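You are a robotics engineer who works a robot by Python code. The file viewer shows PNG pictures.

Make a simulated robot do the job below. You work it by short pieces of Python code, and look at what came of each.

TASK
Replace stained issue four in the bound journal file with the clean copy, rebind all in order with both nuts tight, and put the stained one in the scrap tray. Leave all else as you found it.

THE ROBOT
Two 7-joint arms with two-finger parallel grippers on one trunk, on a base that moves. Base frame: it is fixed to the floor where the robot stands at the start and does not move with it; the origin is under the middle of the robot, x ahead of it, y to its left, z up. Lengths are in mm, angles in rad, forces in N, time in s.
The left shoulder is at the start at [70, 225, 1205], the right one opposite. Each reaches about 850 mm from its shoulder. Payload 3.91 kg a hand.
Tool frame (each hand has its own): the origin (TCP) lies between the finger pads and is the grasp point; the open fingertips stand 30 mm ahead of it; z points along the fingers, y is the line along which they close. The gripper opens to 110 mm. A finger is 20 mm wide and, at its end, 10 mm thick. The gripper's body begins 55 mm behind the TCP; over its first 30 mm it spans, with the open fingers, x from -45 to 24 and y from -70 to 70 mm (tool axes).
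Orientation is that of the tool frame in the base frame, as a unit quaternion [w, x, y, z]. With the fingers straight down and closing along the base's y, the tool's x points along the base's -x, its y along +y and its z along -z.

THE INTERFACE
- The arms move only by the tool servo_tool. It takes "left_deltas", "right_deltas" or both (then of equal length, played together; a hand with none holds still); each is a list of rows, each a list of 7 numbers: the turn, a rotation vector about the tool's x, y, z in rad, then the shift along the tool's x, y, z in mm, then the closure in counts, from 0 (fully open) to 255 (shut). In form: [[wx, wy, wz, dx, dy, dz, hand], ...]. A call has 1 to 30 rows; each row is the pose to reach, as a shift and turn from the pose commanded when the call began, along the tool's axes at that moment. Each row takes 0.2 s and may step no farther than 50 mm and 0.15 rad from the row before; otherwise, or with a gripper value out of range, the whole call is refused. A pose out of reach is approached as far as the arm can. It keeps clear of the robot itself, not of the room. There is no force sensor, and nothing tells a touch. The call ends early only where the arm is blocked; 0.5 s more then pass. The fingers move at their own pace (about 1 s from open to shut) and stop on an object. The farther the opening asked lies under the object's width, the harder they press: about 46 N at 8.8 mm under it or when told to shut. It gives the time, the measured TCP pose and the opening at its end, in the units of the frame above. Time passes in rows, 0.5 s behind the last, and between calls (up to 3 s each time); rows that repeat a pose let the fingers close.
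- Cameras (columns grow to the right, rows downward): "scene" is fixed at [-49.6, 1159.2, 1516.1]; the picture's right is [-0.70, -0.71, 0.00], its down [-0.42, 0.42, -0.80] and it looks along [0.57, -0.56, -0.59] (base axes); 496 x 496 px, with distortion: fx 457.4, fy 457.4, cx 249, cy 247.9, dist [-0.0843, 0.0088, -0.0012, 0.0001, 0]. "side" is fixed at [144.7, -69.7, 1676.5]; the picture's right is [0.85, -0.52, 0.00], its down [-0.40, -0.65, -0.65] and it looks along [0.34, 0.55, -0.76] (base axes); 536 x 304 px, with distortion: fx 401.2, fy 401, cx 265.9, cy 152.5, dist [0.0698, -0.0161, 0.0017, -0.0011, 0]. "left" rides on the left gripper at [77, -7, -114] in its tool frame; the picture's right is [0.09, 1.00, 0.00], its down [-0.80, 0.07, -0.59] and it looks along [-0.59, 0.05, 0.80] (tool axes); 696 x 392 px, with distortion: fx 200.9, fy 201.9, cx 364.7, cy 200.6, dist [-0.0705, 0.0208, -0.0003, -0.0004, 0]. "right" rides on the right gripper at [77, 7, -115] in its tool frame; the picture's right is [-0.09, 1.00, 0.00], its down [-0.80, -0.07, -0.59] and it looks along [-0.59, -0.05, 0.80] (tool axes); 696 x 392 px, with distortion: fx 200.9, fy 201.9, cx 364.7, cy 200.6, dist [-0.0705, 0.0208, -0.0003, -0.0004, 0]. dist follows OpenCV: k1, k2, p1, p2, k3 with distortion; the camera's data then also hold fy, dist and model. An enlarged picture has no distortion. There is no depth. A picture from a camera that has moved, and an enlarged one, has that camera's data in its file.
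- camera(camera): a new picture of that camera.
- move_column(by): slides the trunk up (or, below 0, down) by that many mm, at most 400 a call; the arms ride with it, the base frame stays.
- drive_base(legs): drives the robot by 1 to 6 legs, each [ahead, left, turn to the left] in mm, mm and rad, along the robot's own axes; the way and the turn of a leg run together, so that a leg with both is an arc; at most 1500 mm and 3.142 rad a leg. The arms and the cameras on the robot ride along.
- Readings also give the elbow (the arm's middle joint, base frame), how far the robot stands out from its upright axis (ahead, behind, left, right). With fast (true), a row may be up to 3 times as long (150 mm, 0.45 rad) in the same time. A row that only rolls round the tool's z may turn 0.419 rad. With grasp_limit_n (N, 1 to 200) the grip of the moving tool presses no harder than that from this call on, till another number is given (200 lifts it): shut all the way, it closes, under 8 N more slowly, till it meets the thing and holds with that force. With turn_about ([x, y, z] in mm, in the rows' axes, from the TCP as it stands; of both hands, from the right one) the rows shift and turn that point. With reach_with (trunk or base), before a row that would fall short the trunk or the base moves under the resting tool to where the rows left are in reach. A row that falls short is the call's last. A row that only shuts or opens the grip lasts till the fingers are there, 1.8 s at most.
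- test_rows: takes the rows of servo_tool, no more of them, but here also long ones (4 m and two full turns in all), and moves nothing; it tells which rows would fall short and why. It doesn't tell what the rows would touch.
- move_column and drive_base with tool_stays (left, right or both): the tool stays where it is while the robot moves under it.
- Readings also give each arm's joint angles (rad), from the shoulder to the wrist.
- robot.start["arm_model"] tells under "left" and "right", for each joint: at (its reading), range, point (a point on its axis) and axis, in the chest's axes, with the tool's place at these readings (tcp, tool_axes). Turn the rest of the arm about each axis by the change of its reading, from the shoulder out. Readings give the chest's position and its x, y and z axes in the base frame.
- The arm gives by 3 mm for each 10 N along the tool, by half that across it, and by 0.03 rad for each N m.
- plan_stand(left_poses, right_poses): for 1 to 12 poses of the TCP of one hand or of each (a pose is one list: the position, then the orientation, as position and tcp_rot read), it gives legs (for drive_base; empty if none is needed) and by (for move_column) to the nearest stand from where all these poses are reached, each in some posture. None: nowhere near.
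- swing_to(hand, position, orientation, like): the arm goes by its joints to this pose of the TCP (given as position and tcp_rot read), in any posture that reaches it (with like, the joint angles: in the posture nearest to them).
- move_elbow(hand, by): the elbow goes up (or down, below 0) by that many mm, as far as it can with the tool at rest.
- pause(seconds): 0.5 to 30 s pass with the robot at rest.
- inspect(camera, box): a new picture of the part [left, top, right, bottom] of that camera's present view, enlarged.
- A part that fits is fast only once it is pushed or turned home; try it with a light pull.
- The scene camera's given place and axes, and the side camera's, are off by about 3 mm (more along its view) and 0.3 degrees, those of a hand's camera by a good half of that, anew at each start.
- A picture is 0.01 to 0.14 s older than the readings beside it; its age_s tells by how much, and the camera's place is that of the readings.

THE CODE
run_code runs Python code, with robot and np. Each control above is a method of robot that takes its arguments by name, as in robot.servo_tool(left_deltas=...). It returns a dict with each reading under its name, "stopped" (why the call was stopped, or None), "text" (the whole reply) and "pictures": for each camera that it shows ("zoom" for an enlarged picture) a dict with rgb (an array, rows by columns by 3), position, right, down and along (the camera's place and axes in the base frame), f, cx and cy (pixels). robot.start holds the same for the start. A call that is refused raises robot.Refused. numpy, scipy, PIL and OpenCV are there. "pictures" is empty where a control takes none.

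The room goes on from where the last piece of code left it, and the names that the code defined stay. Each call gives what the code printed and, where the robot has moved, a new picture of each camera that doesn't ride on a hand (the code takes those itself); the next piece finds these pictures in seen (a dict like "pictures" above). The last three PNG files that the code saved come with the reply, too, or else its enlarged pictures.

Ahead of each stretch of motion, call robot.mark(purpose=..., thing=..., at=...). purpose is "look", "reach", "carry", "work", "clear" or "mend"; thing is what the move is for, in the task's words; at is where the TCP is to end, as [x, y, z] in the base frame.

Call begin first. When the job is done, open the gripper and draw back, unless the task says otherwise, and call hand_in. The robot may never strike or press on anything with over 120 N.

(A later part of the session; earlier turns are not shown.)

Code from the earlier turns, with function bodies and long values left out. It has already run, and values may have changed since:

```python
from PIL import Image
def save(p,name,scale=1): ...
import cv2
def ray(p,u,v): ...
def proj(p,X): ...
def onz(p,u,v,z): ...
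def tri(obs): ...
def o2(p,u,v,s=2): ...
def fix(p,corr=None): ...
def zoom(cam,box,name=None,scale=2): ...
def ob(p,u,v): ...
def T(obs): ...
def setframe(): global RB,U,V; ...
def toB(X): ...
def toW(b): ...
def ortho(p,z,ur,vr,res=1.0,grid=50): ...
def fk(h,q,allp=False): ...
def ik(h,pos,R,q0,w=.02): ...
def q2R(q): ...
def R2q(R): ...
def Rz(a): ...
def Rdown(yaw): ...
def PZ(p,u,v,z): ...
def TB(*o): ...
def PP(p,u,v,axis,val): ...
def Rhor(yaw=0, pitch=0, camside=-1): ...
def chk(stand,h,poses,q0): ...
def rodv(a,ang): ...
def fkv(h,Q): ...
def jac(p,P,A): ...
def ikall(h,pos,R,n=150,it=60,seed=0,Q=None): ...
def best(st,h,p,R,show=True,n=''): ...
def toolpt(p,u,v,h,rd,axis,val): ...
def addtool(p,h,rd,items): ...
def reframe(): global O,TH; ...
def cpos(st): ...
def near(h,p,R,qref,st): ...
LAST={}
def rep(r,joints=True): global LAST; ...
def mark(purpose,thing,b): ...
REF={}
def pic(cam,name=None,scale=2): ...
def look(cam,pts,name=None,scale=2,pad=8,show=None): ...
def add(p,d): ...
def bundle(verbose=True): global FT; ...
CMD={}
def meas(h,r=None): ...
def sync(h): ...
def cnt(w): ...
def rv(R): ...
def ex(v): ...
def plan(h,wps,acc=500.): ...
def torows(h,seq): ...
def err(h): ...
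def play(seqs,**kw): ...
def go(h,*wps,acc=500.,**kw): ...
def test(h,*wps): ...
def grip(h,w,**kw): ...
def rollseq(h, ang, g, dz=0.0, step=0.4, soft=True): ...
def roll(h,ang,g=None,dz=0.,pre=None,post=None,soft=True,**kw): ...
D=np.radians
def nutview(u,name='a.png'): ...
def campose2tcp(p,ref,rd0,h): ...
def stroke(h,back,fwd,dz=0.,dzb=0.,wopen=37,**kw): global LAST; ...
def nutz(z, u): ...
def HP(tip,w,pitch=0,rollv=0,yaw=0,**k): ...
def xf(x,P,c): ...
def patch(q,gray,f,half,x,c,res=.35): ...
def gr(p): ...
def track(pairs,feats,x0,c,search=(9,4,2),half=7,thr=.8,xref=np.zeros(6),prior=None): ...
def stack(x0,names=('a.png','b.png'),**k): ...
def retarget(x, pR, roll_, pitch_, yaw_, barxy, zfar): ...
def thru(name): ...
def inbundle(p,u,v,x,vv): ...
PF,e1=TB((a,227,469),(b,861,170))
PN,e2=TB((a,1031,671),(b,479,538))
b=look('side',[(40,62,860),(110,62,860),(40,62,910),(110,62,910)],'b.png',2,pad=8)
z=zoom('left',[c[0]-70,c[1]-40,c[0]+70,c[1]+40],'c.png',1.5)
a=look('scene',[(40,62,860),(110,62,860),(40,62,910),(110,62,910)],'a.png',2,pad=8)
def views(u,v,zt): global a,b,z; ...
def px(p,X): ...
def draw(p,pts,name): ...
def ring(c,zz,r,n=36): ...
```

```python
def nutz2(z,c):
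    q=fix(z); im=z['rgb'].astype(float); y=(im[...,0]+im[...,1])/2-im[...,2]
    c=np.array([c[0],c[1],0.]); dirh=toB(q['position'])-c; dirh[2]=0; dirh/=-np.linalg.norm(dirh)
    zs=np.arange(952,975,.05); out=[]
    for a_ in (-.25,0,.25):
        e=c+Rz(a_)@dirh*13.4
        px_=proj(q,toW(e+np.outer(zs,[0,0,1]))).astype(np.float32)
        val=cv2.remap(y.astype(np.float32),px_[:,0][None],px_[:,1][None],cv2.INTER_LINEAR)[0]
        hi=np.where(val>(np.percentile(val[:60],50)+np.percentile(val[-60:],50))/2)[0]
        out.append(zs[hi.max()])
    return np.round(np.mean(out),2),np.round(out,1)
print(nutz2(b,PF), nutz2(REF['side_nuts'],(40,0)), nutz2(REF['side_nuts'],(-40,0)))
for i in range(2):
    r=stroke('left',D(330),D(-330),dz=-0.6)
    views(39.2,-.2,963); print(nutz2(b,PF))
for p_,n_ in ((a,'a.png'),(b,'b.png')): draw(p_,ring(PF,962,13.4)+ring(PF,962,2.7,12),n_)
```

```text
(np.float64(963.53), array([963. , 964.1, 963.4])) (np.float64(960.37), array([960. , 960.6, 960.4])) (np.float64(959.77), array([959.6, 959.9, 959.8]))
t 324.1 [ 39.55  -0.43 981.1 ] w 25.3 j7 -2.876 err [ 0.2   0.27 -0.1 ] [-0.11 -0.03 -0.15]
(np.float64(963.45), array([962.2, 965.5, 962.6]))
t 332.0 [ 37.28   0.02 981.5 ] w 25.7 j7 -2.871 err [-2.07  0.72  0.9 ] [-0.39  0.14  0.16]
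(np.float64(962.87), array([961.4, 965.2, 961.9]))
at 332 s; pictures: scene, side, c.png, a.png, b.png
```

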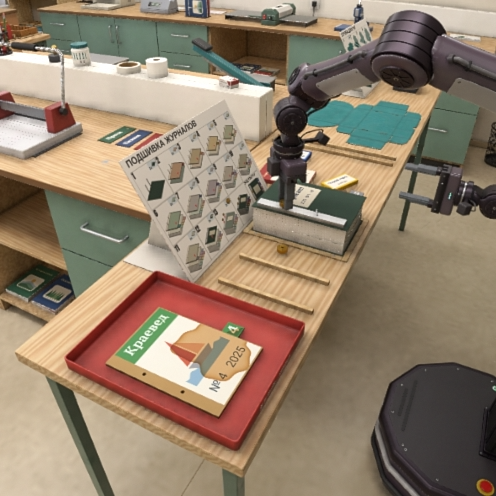

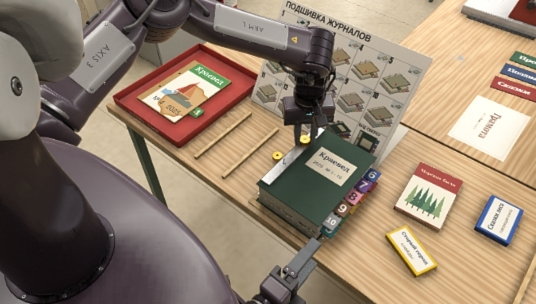

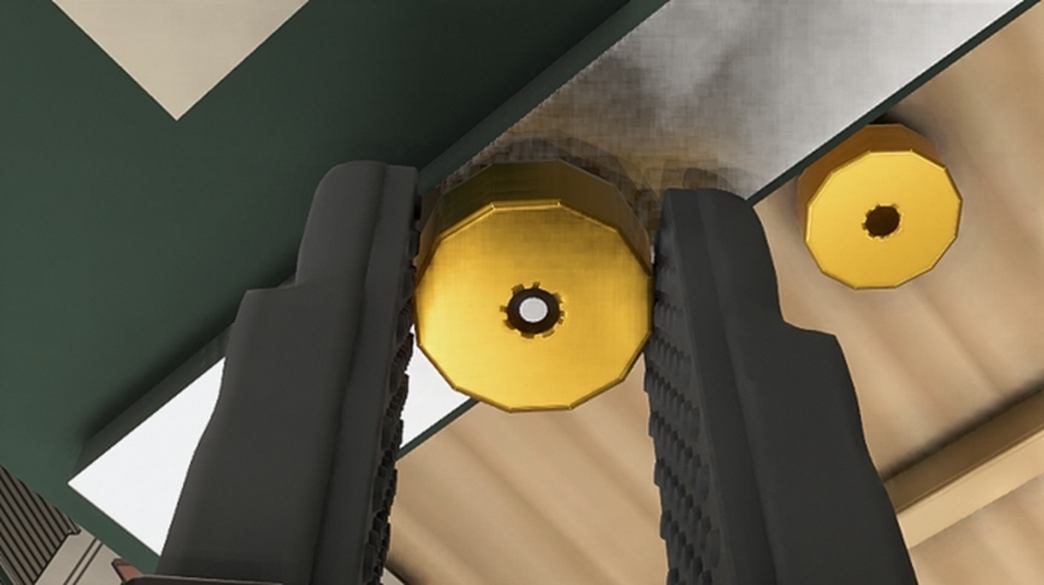

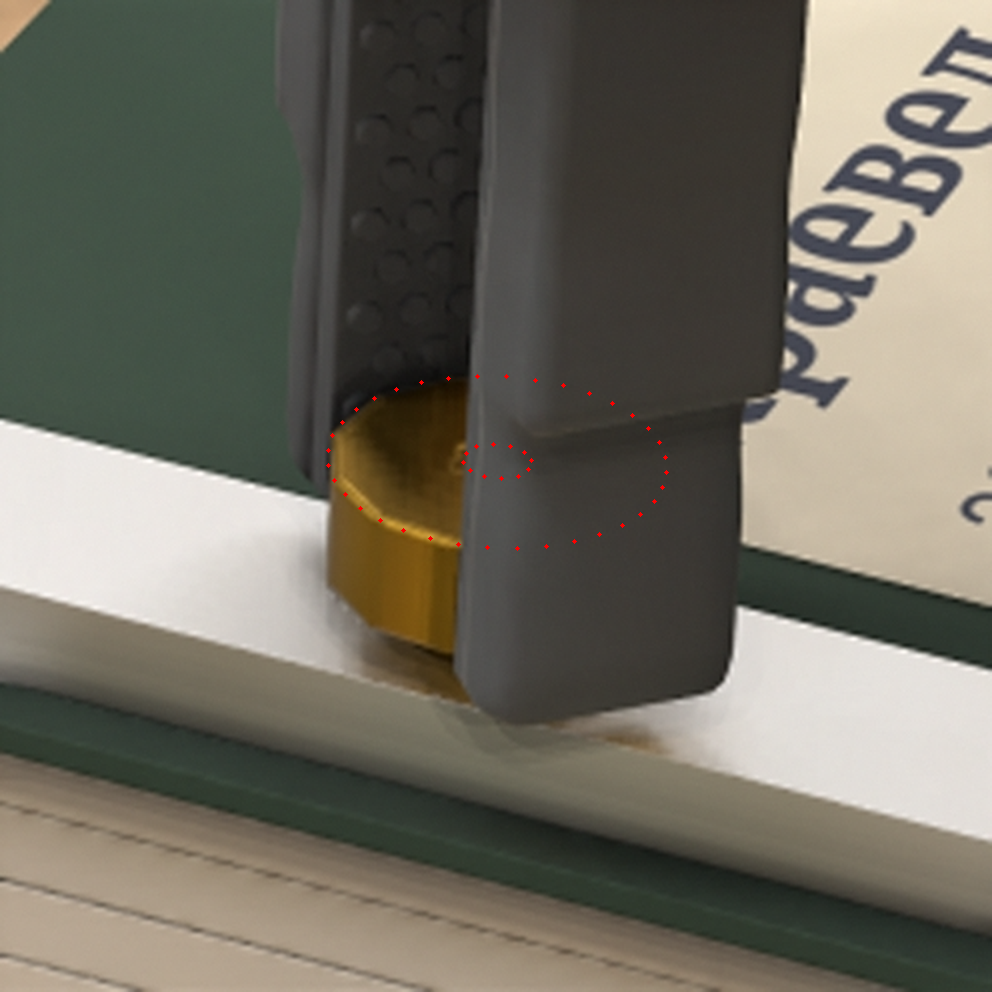

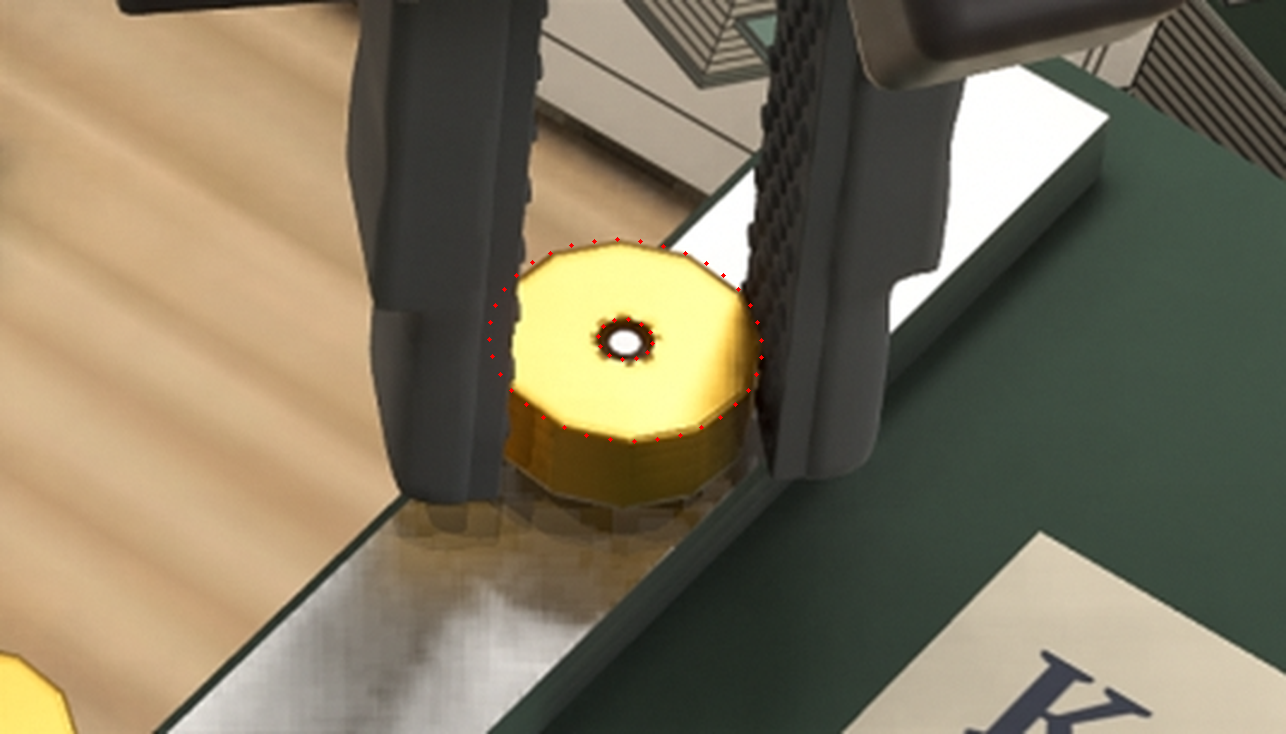

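```python
r=stroke('left',D(330),D(-330),dz=-0.6)
views(39.2,-.2,963); print(nutz2(b,PF))
for p_,n_ in ((a,'a.png'),(b,'b.png')): draw(p_,ring(PF,961,13.4),n_)
```

```text
t 339.7 [ 37.25  -0.08 981.2 ] w 24.0 j7 -2.861 err [-2.1   0.62  1.2 ] [-0.36  0.03  0.16]
(np.float64(961.27), array([960.6, 962. , 961.1]))
at 340 s; pictures: scene, side, c.png, a.png, b.png
```

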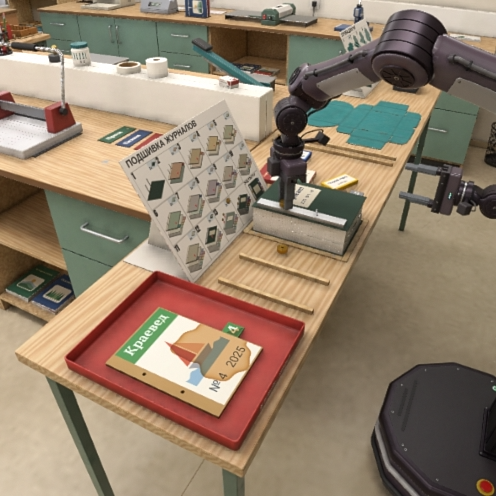

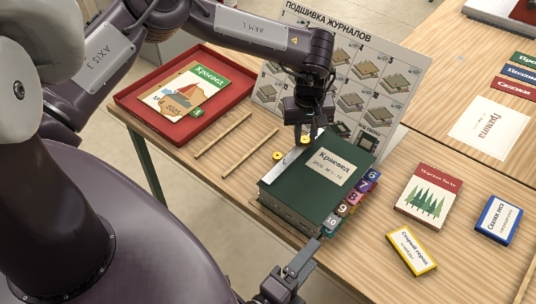

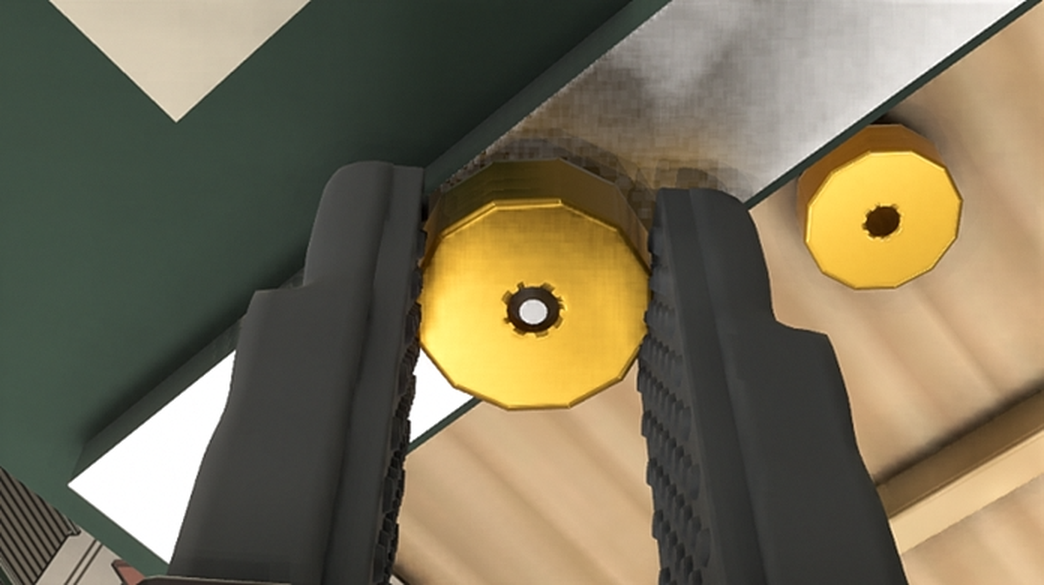

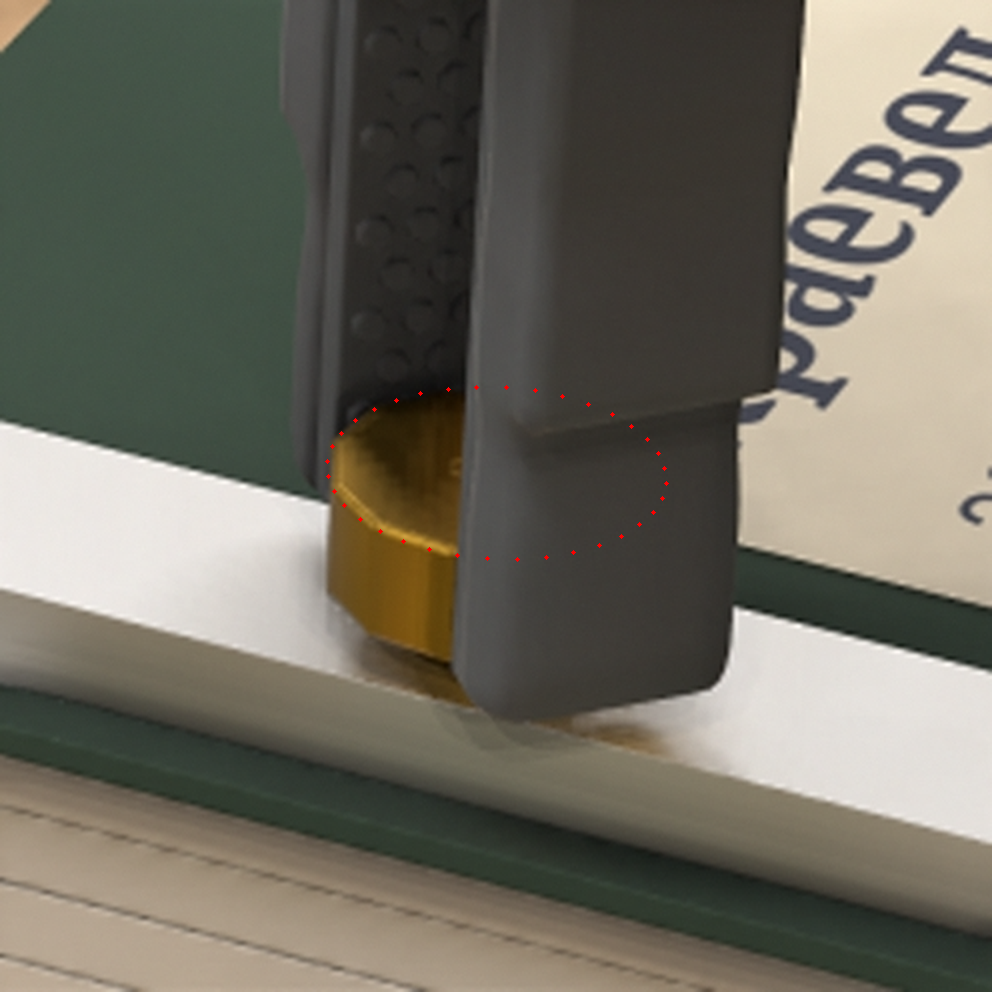

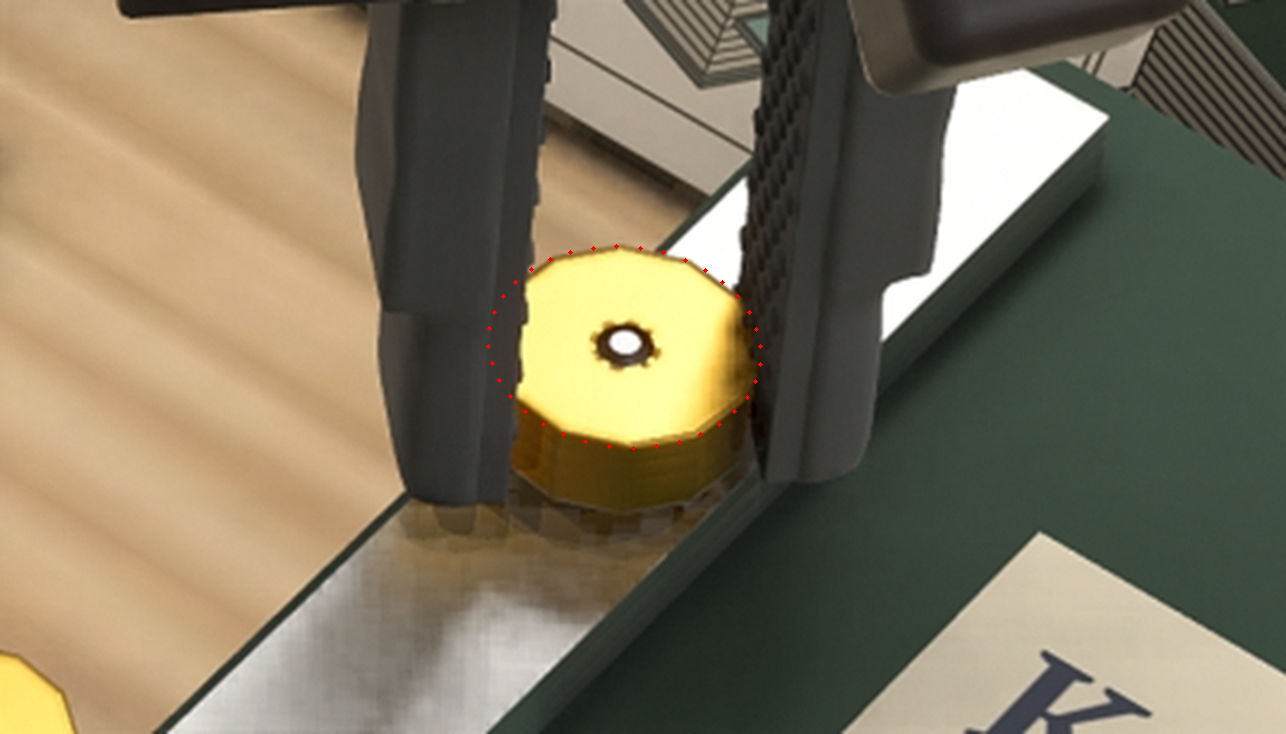

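```python
def turn(h,ang,dz=0.,step=.3):
    p,R=CMD[h]; n=int(np.ceil(abs(ang)/step))
    rows=[[0.,0.,float(-ang*i/n),0.,0.,float(-dz*i/n),255.] for i in range(1,n+1)]
    r=robot.servo_tool(**{h+'_deltas':rows})
    CMD[h]=(p-R[:,2]*dz,R@Rz(-ang))
    global LAST; LAST=r
    if r['stopped']: print('STOPPED',r['text'])
    pm,Rm=meas(h); e=np.degrees(rv(Rm@CMD[h][1].T))
    print('t',r['time'],pm,'w',r[h+'_gripper_width'],'j7',r[h+'_joint angles'][6],'err',pm-CMD[h][0],e)
    return r,e[2]
r=stroke('left',D(315),D(-225),dz=-0.3)
views(39.2,-.2,963); print(nutz2(b,PF))
```

```text
t 346.6 [ 39.14  -1.66 979.7 ] w 24.0 j7 -1.358 err [-0.21 -0.96  0.  ] [-0.02 -0.26  0.24]
(np.float64(974.95), array([974.9, 974.9, 974.9]))
at 347 s; pictures: scene, side, a.png, b.png, c.png
```

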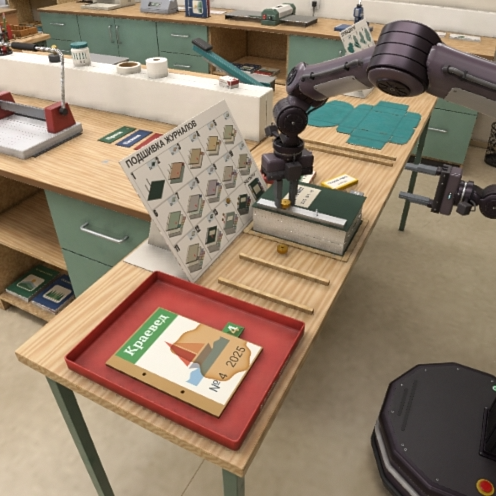

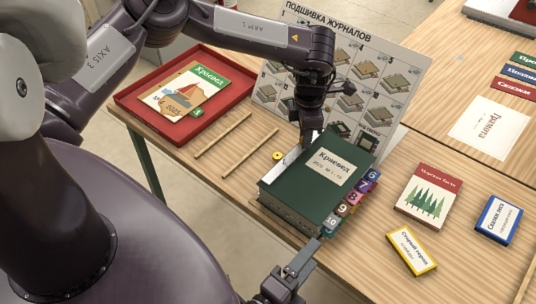

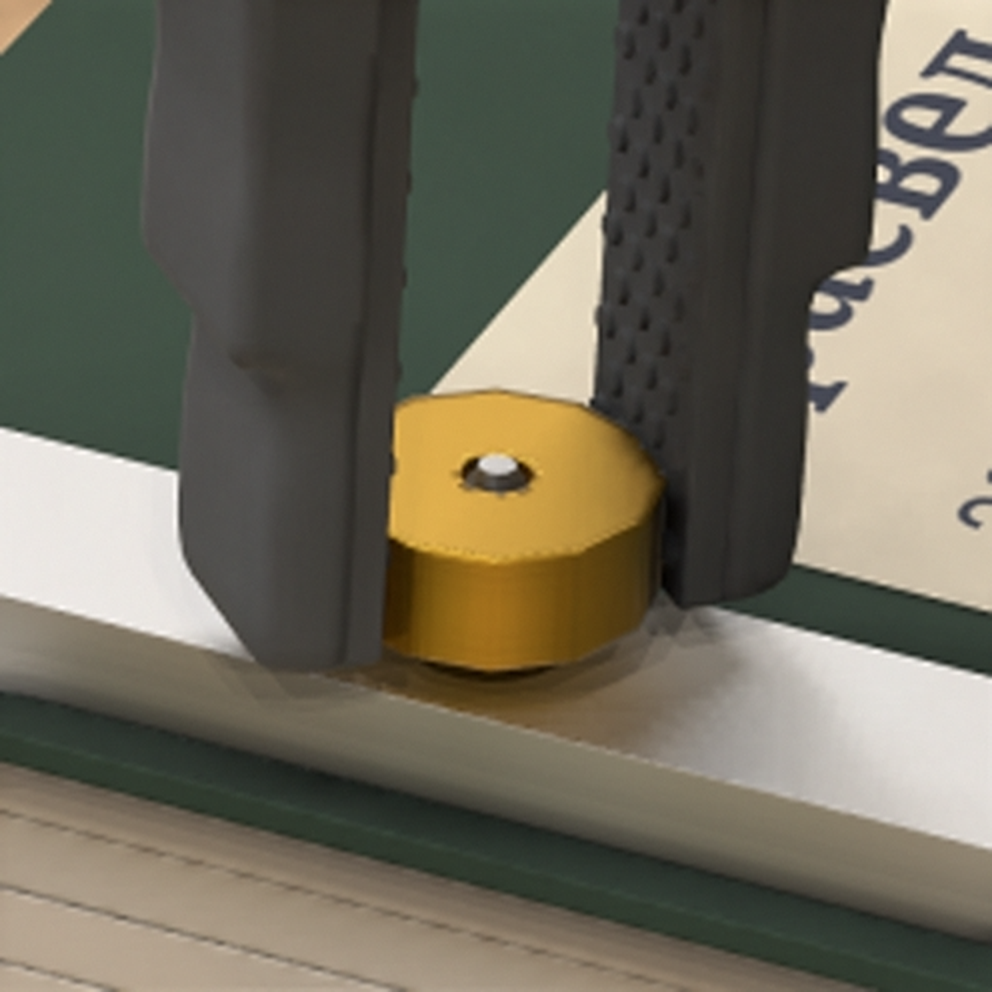

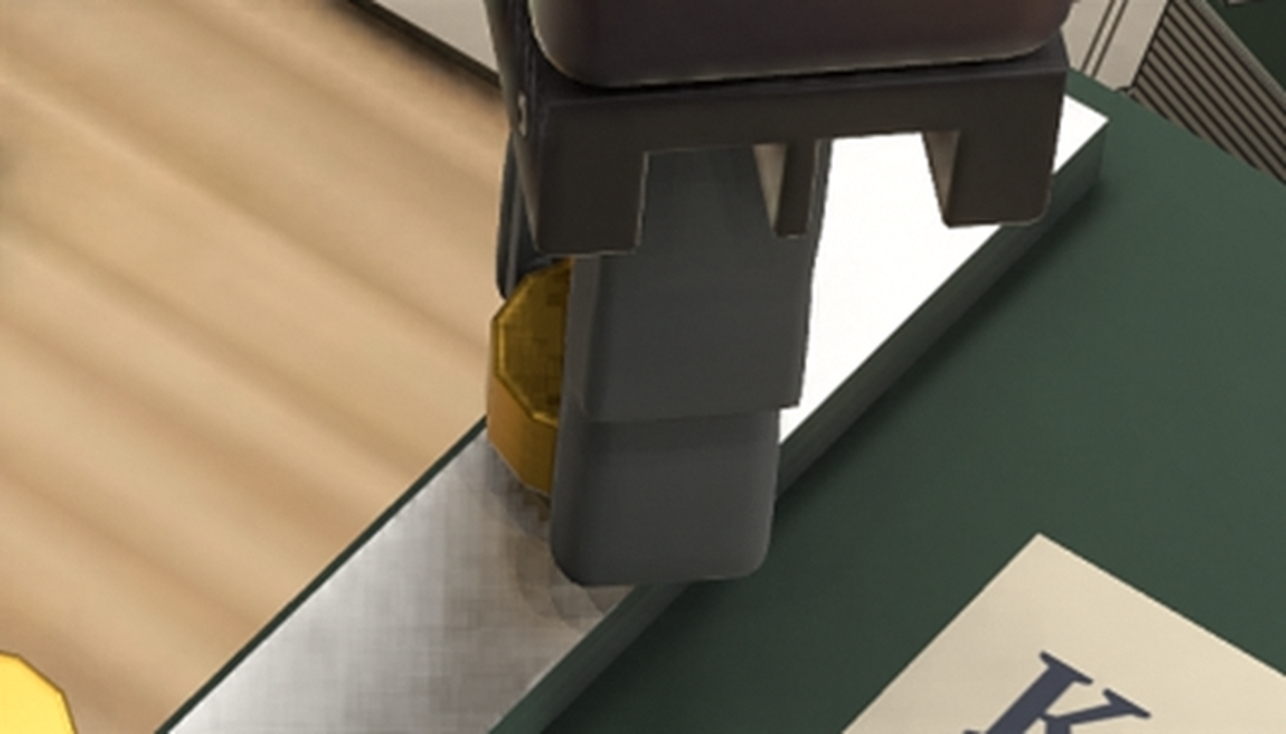

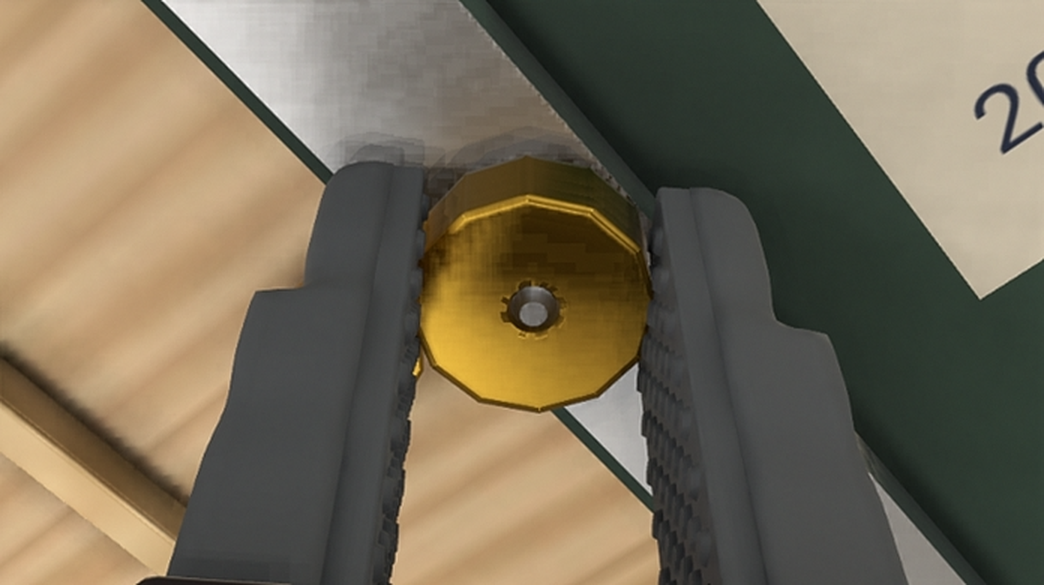

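```python
for i in range(3):
    r,e=turn('left',D(-30),dz=-.03)
    if e>1.0 or r['left_gripper_width']>24.8 or r['stopped']: break
views(39.2,-.2,963); print(nutz2(b,PF))
```

```text
t 347.4 [ 38.73  -1.95 979.7 ] w 24.0 j7 -1.894 err [-0.62 -1.25  0.03] [-0.17 -0.16  0.05]
t 348.1 [ 39.49  -1.57 979.4 ] w 24.3 j7 -2.407 err [ 0.14 -0.87 -0.24] [-0.26 -0.01  0.87]
t 348.9 [ 39.36  -1.31 979.5 ] w 25.5 j7 -2.855 err [ 0.01 -0.61 -0.11] [-0.11 -0.03  0.1 ]
(np.float64(960.43), array([960. , 960.8, 960.4]))
at 349 s; pictures: scene, side, a.png, b.png, c.png
```

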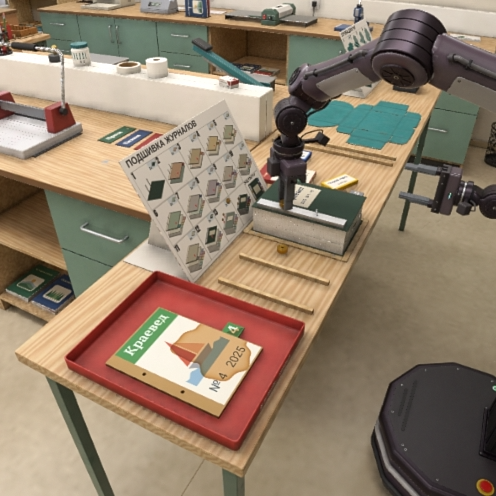

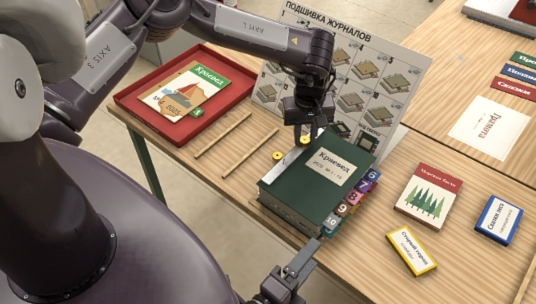

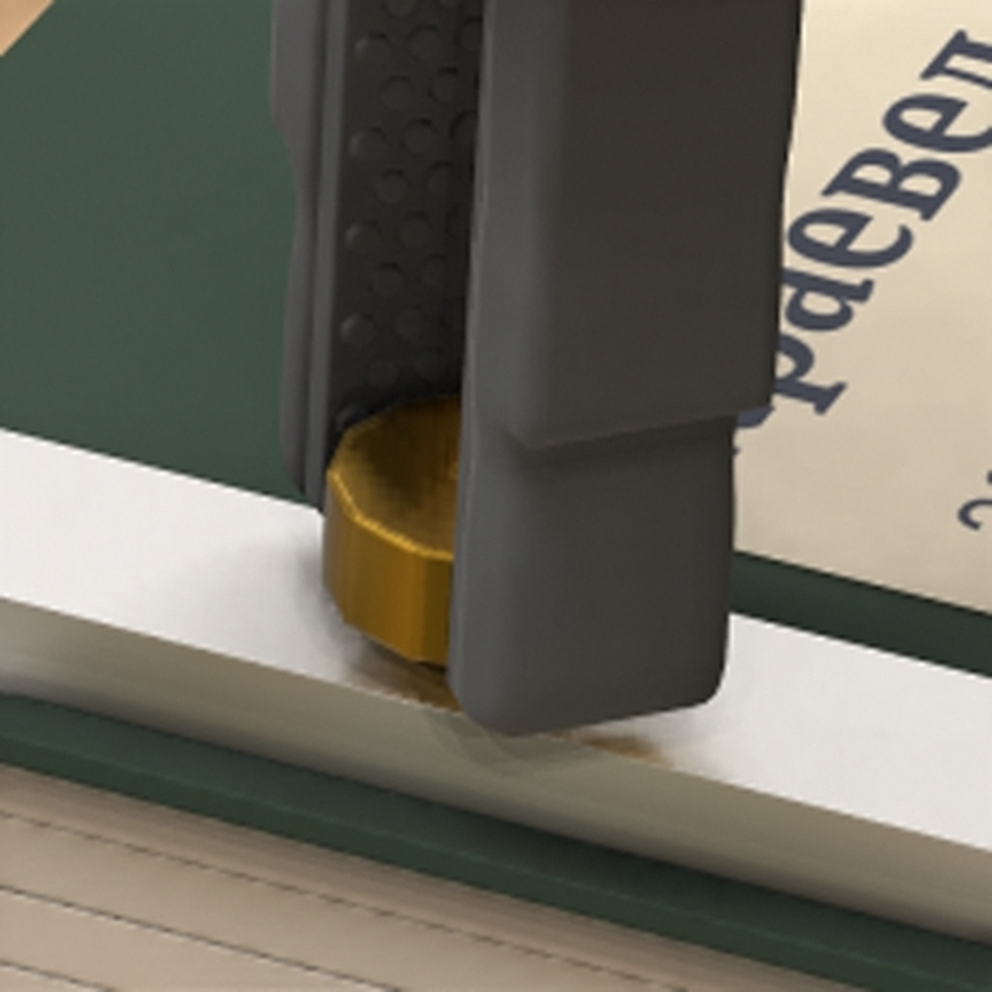

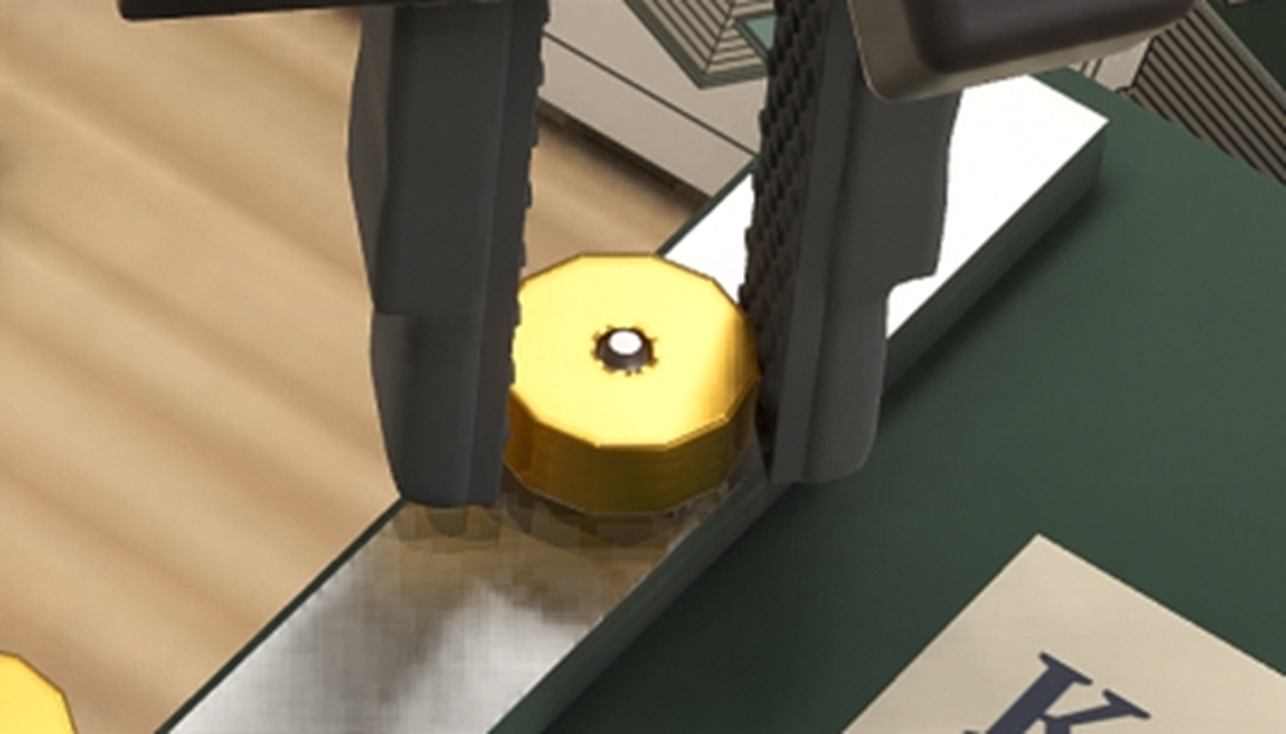

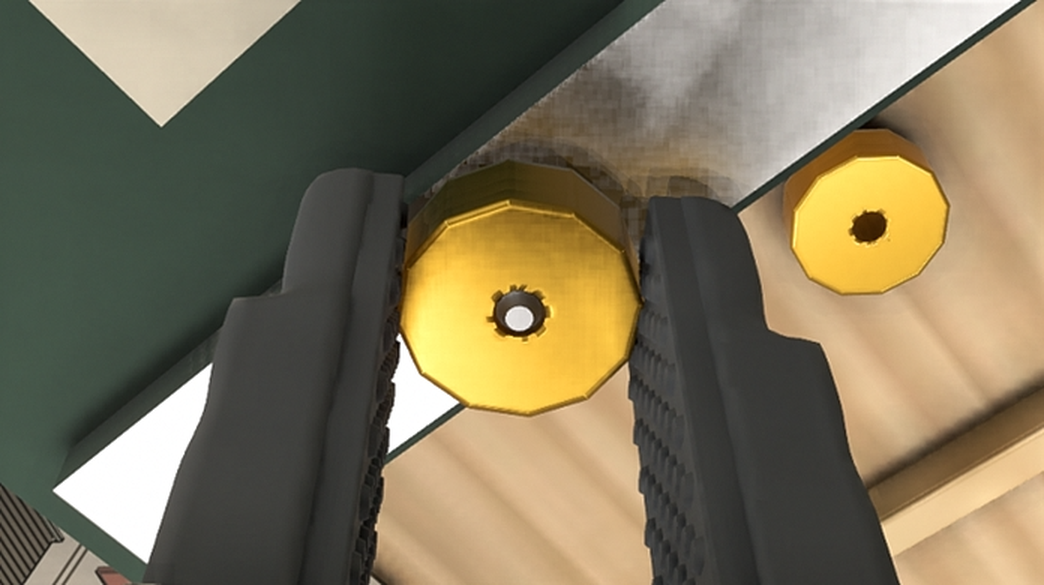

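```python
ZF_tight=z; BF_tight=b
p,R=CMD['left']; print(np.degrees(np.arctan2(-R[1,0],-R[0,0])))
mark('clear','far nut',(39.3,-.7,1003))
r=play({'left':[(p,R,cnt(46))]})
mark('reach','near nut',(14.8,61.9,895))
r=go('left',dict(p=(39.3,-.7,1004),R=Rdown(D(75)),v=90,om=1.9,r=8),dict(p=(24,42,1008),R=Rdown(D(200)),v=120,om=1.9,r=15),dict(p=(14.8,61.9,975),R=Rdown(D(270)),v=120,om=1.9,r=12),dict(p=(14.8,61.9,925),v=140),dict(p=(14.8,61.9,895),v=70),fast=True)
a=look('scene',[(-20,62,860),(50,62,860),(-20,62,910),(50,62,910)],'a.png',2,pad=8)
p=pic('left'); c=proj(fix(p),toW((14.4,62.6,875))); z=zoom('left',[c[0]-70,c[1]-40,c[0]+70,c[1]+40],'c.png',1.5)
b=look('side',[(-50,0,940),(50,0,940),(-50,0,970),(50,0,970)],'b.png',2.5,pad=4)
```

```text
45.27042204869176
t 349.9 stopped: None
  left [ 39.11   0.77 980.4 ] z [-0. -0. -1.] x [-0.7  -0.71  0.  ] w 46.4 [ 1.89  0.16 -2.37  1.18 -0.96  0.56 -2.86]
  right [-224.64 -194.71  985.6 ] z [1. 0. 0.] x [-0.  1.  0.] w 68.6 [-0.41  0.44 -1.15  2.12  1.18  0.2   1.51]
   left meas-cmd [-0.24  1.47  0.79] deg [-0.14  0.08  0.1 ]
rows 18
t 354.6 stopped: None
  left [ 14.65  63.88 894.6 ] z [-0.   -0.01 -1.  ] x [ 0.    1.   -0.01] w 46.4 [ 1.55  0.42 -2.02  1.15 -1.14  0.17  0.77]
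  right [-224.58 -193.57  984.9 ] z [1. 0. 0.] x [-0.  1.  0.] w 68.6 [-0.41  0.44 -1.15  2.1   1.18  0.2   1.52]
   left meas-cmd [-0.15  1.98 -0.4 ] deg [-0.32  0.05 -0.09]
at 355 s; pictures: scene, side, a.png, c.png, b.png
```

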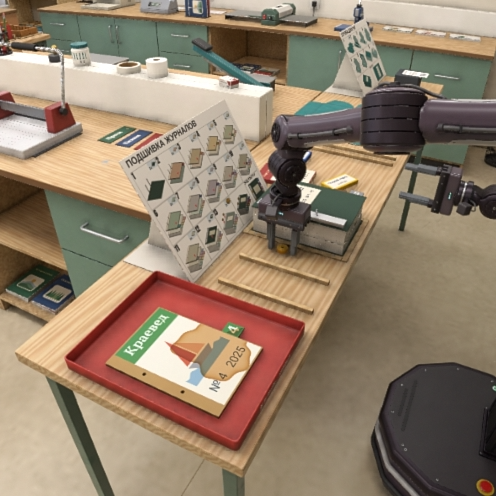

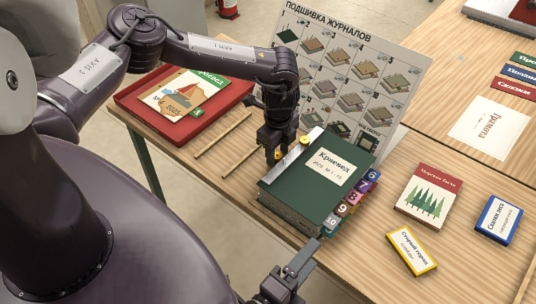

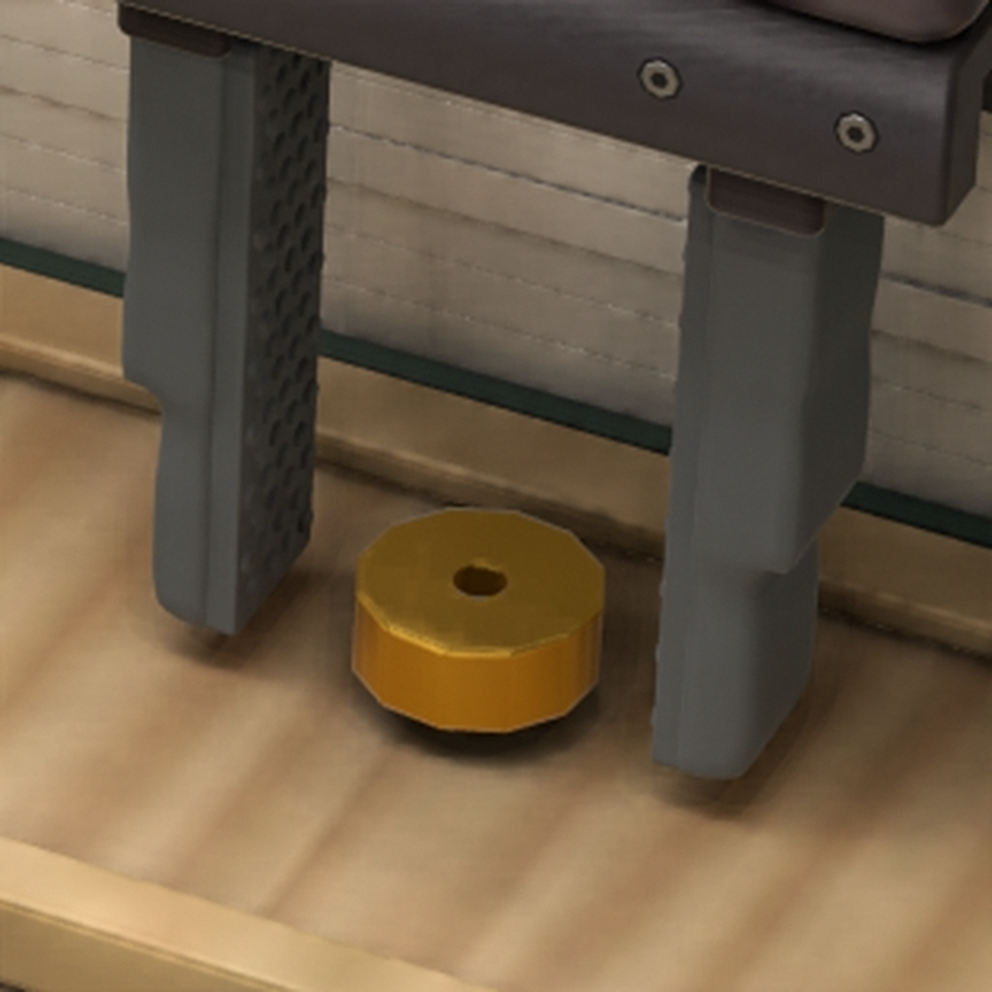

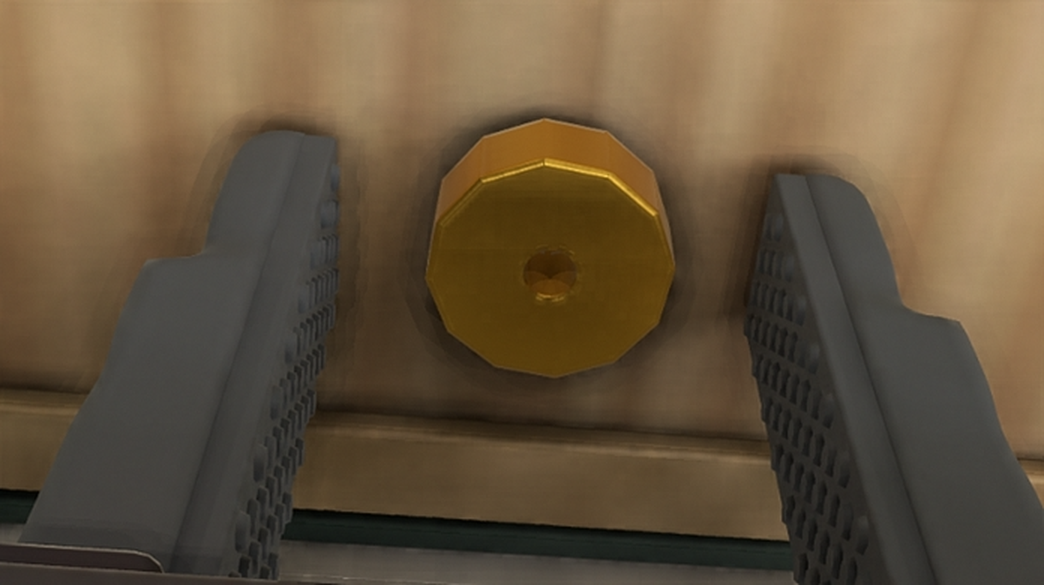

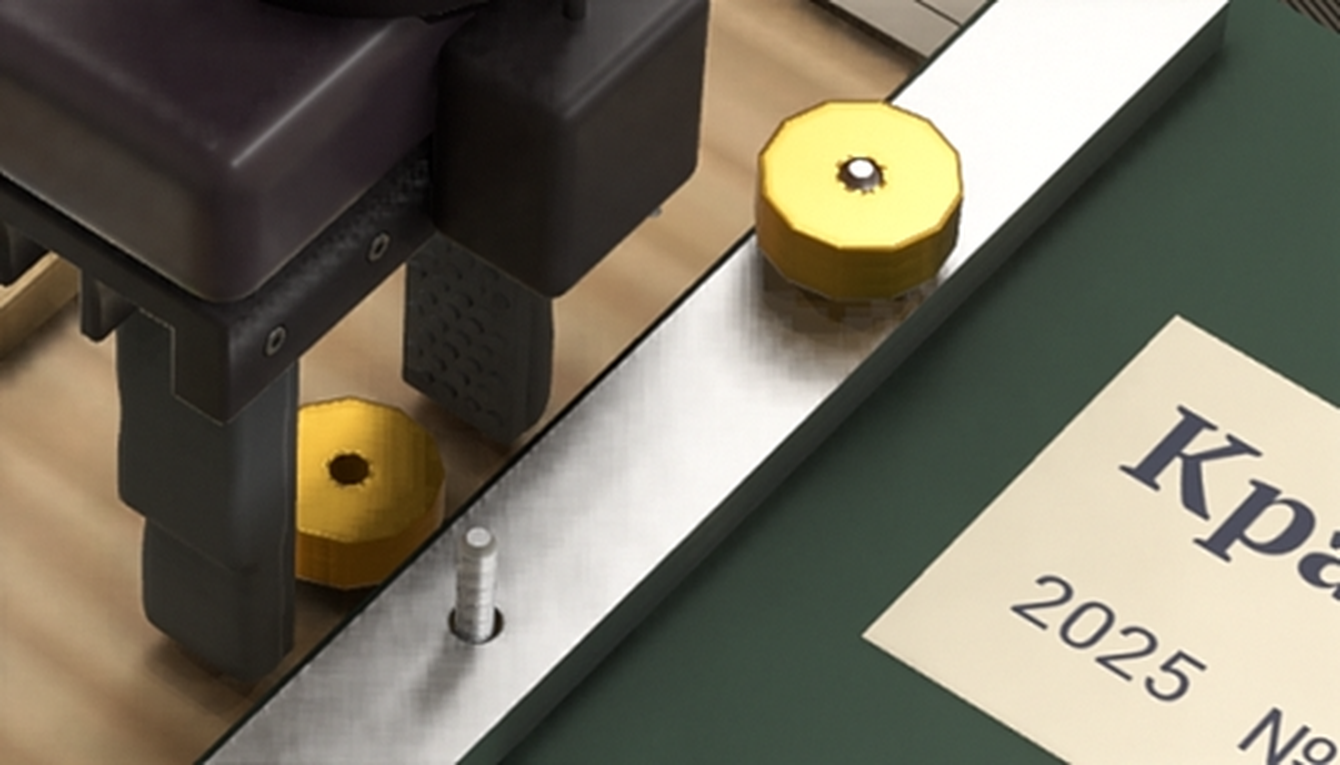

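```python
R=Rdown(D(270))
r=play({'left':[(np.array([14.8,63.0,895.]),R,255)]*2})
p=pic('left'); c=proj(fix(p),toW((14.4,62.6,875))); z=zoom('left',[c[0]-70,c[1]-40,c[0]+70,c[1]+40],'d.png',1.5)
assert 23<r['left_gripper_width']<26.5
mark('carry','near nut',(-40.7,-1,984))
r=go('left',dict(p=(14.8,63,925),v=120,r=12),dict(p=(0,50,1012),R=Rdown(D(315)),v=160,om=1.2,r=25),dict(p=(-40.7,-1.2,1011),R=Rdown(D(372)),v=120,om=1.2,r=6),dict(p=(-40.7,-1.2,1000),v=40),fast=True)
views(-40.9,-.6,980.7)
for p_,n_ in ((a,'a.png'),(b,'b.png')): draw(p_,ring(PN,981,13.4)+ring(PN,981,2.7,12)+ring(PN,950,2.5,12),n_)
```

```text
t 355.6 stopped: None
  left [ 14.68  64.29 894.8 ] z [-0.01 -0.   -1.  ] x [ 0.  1. -0.] w 24.1 [ 1.55  0.42 -2.02  1.15 -1.14  0.17  0.77]
  right [-224.58 -193.57  984.9 ] z [1. 0. 0.] x [-0.  1.  0.] w 68.6 [-0.41  0.44 -1.15  2.1   1.18  0.2   1.52]
   left meas-cmd [-0.12  1.29 -0.2 ] deg [-0.2   0.28 -0.09]
rows 12
t 358.3 stopped: None
  left [ -40.48   -2.04 1001.7 ] z [-0.  0. -1.] x [-0.98 -0.21  0.  ] w 24.1 [ 1.81  0.45 -1.97  1.54 -1.28  0.22  2.86]
  right [-224.52 -193.7   984.8 ] z [1. 0. 0.] x [-0.  1.  0.] w 68.6 [-0.41  0.44 -1.15  2.11  1.18  0.2   1.51]
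   left meas-cmd [ 0.22 -0.84  1.7 ] deg [0.13 0.22 0.01]
at 358 s; pictures: scene, side, c.png, a.png, b.png
```

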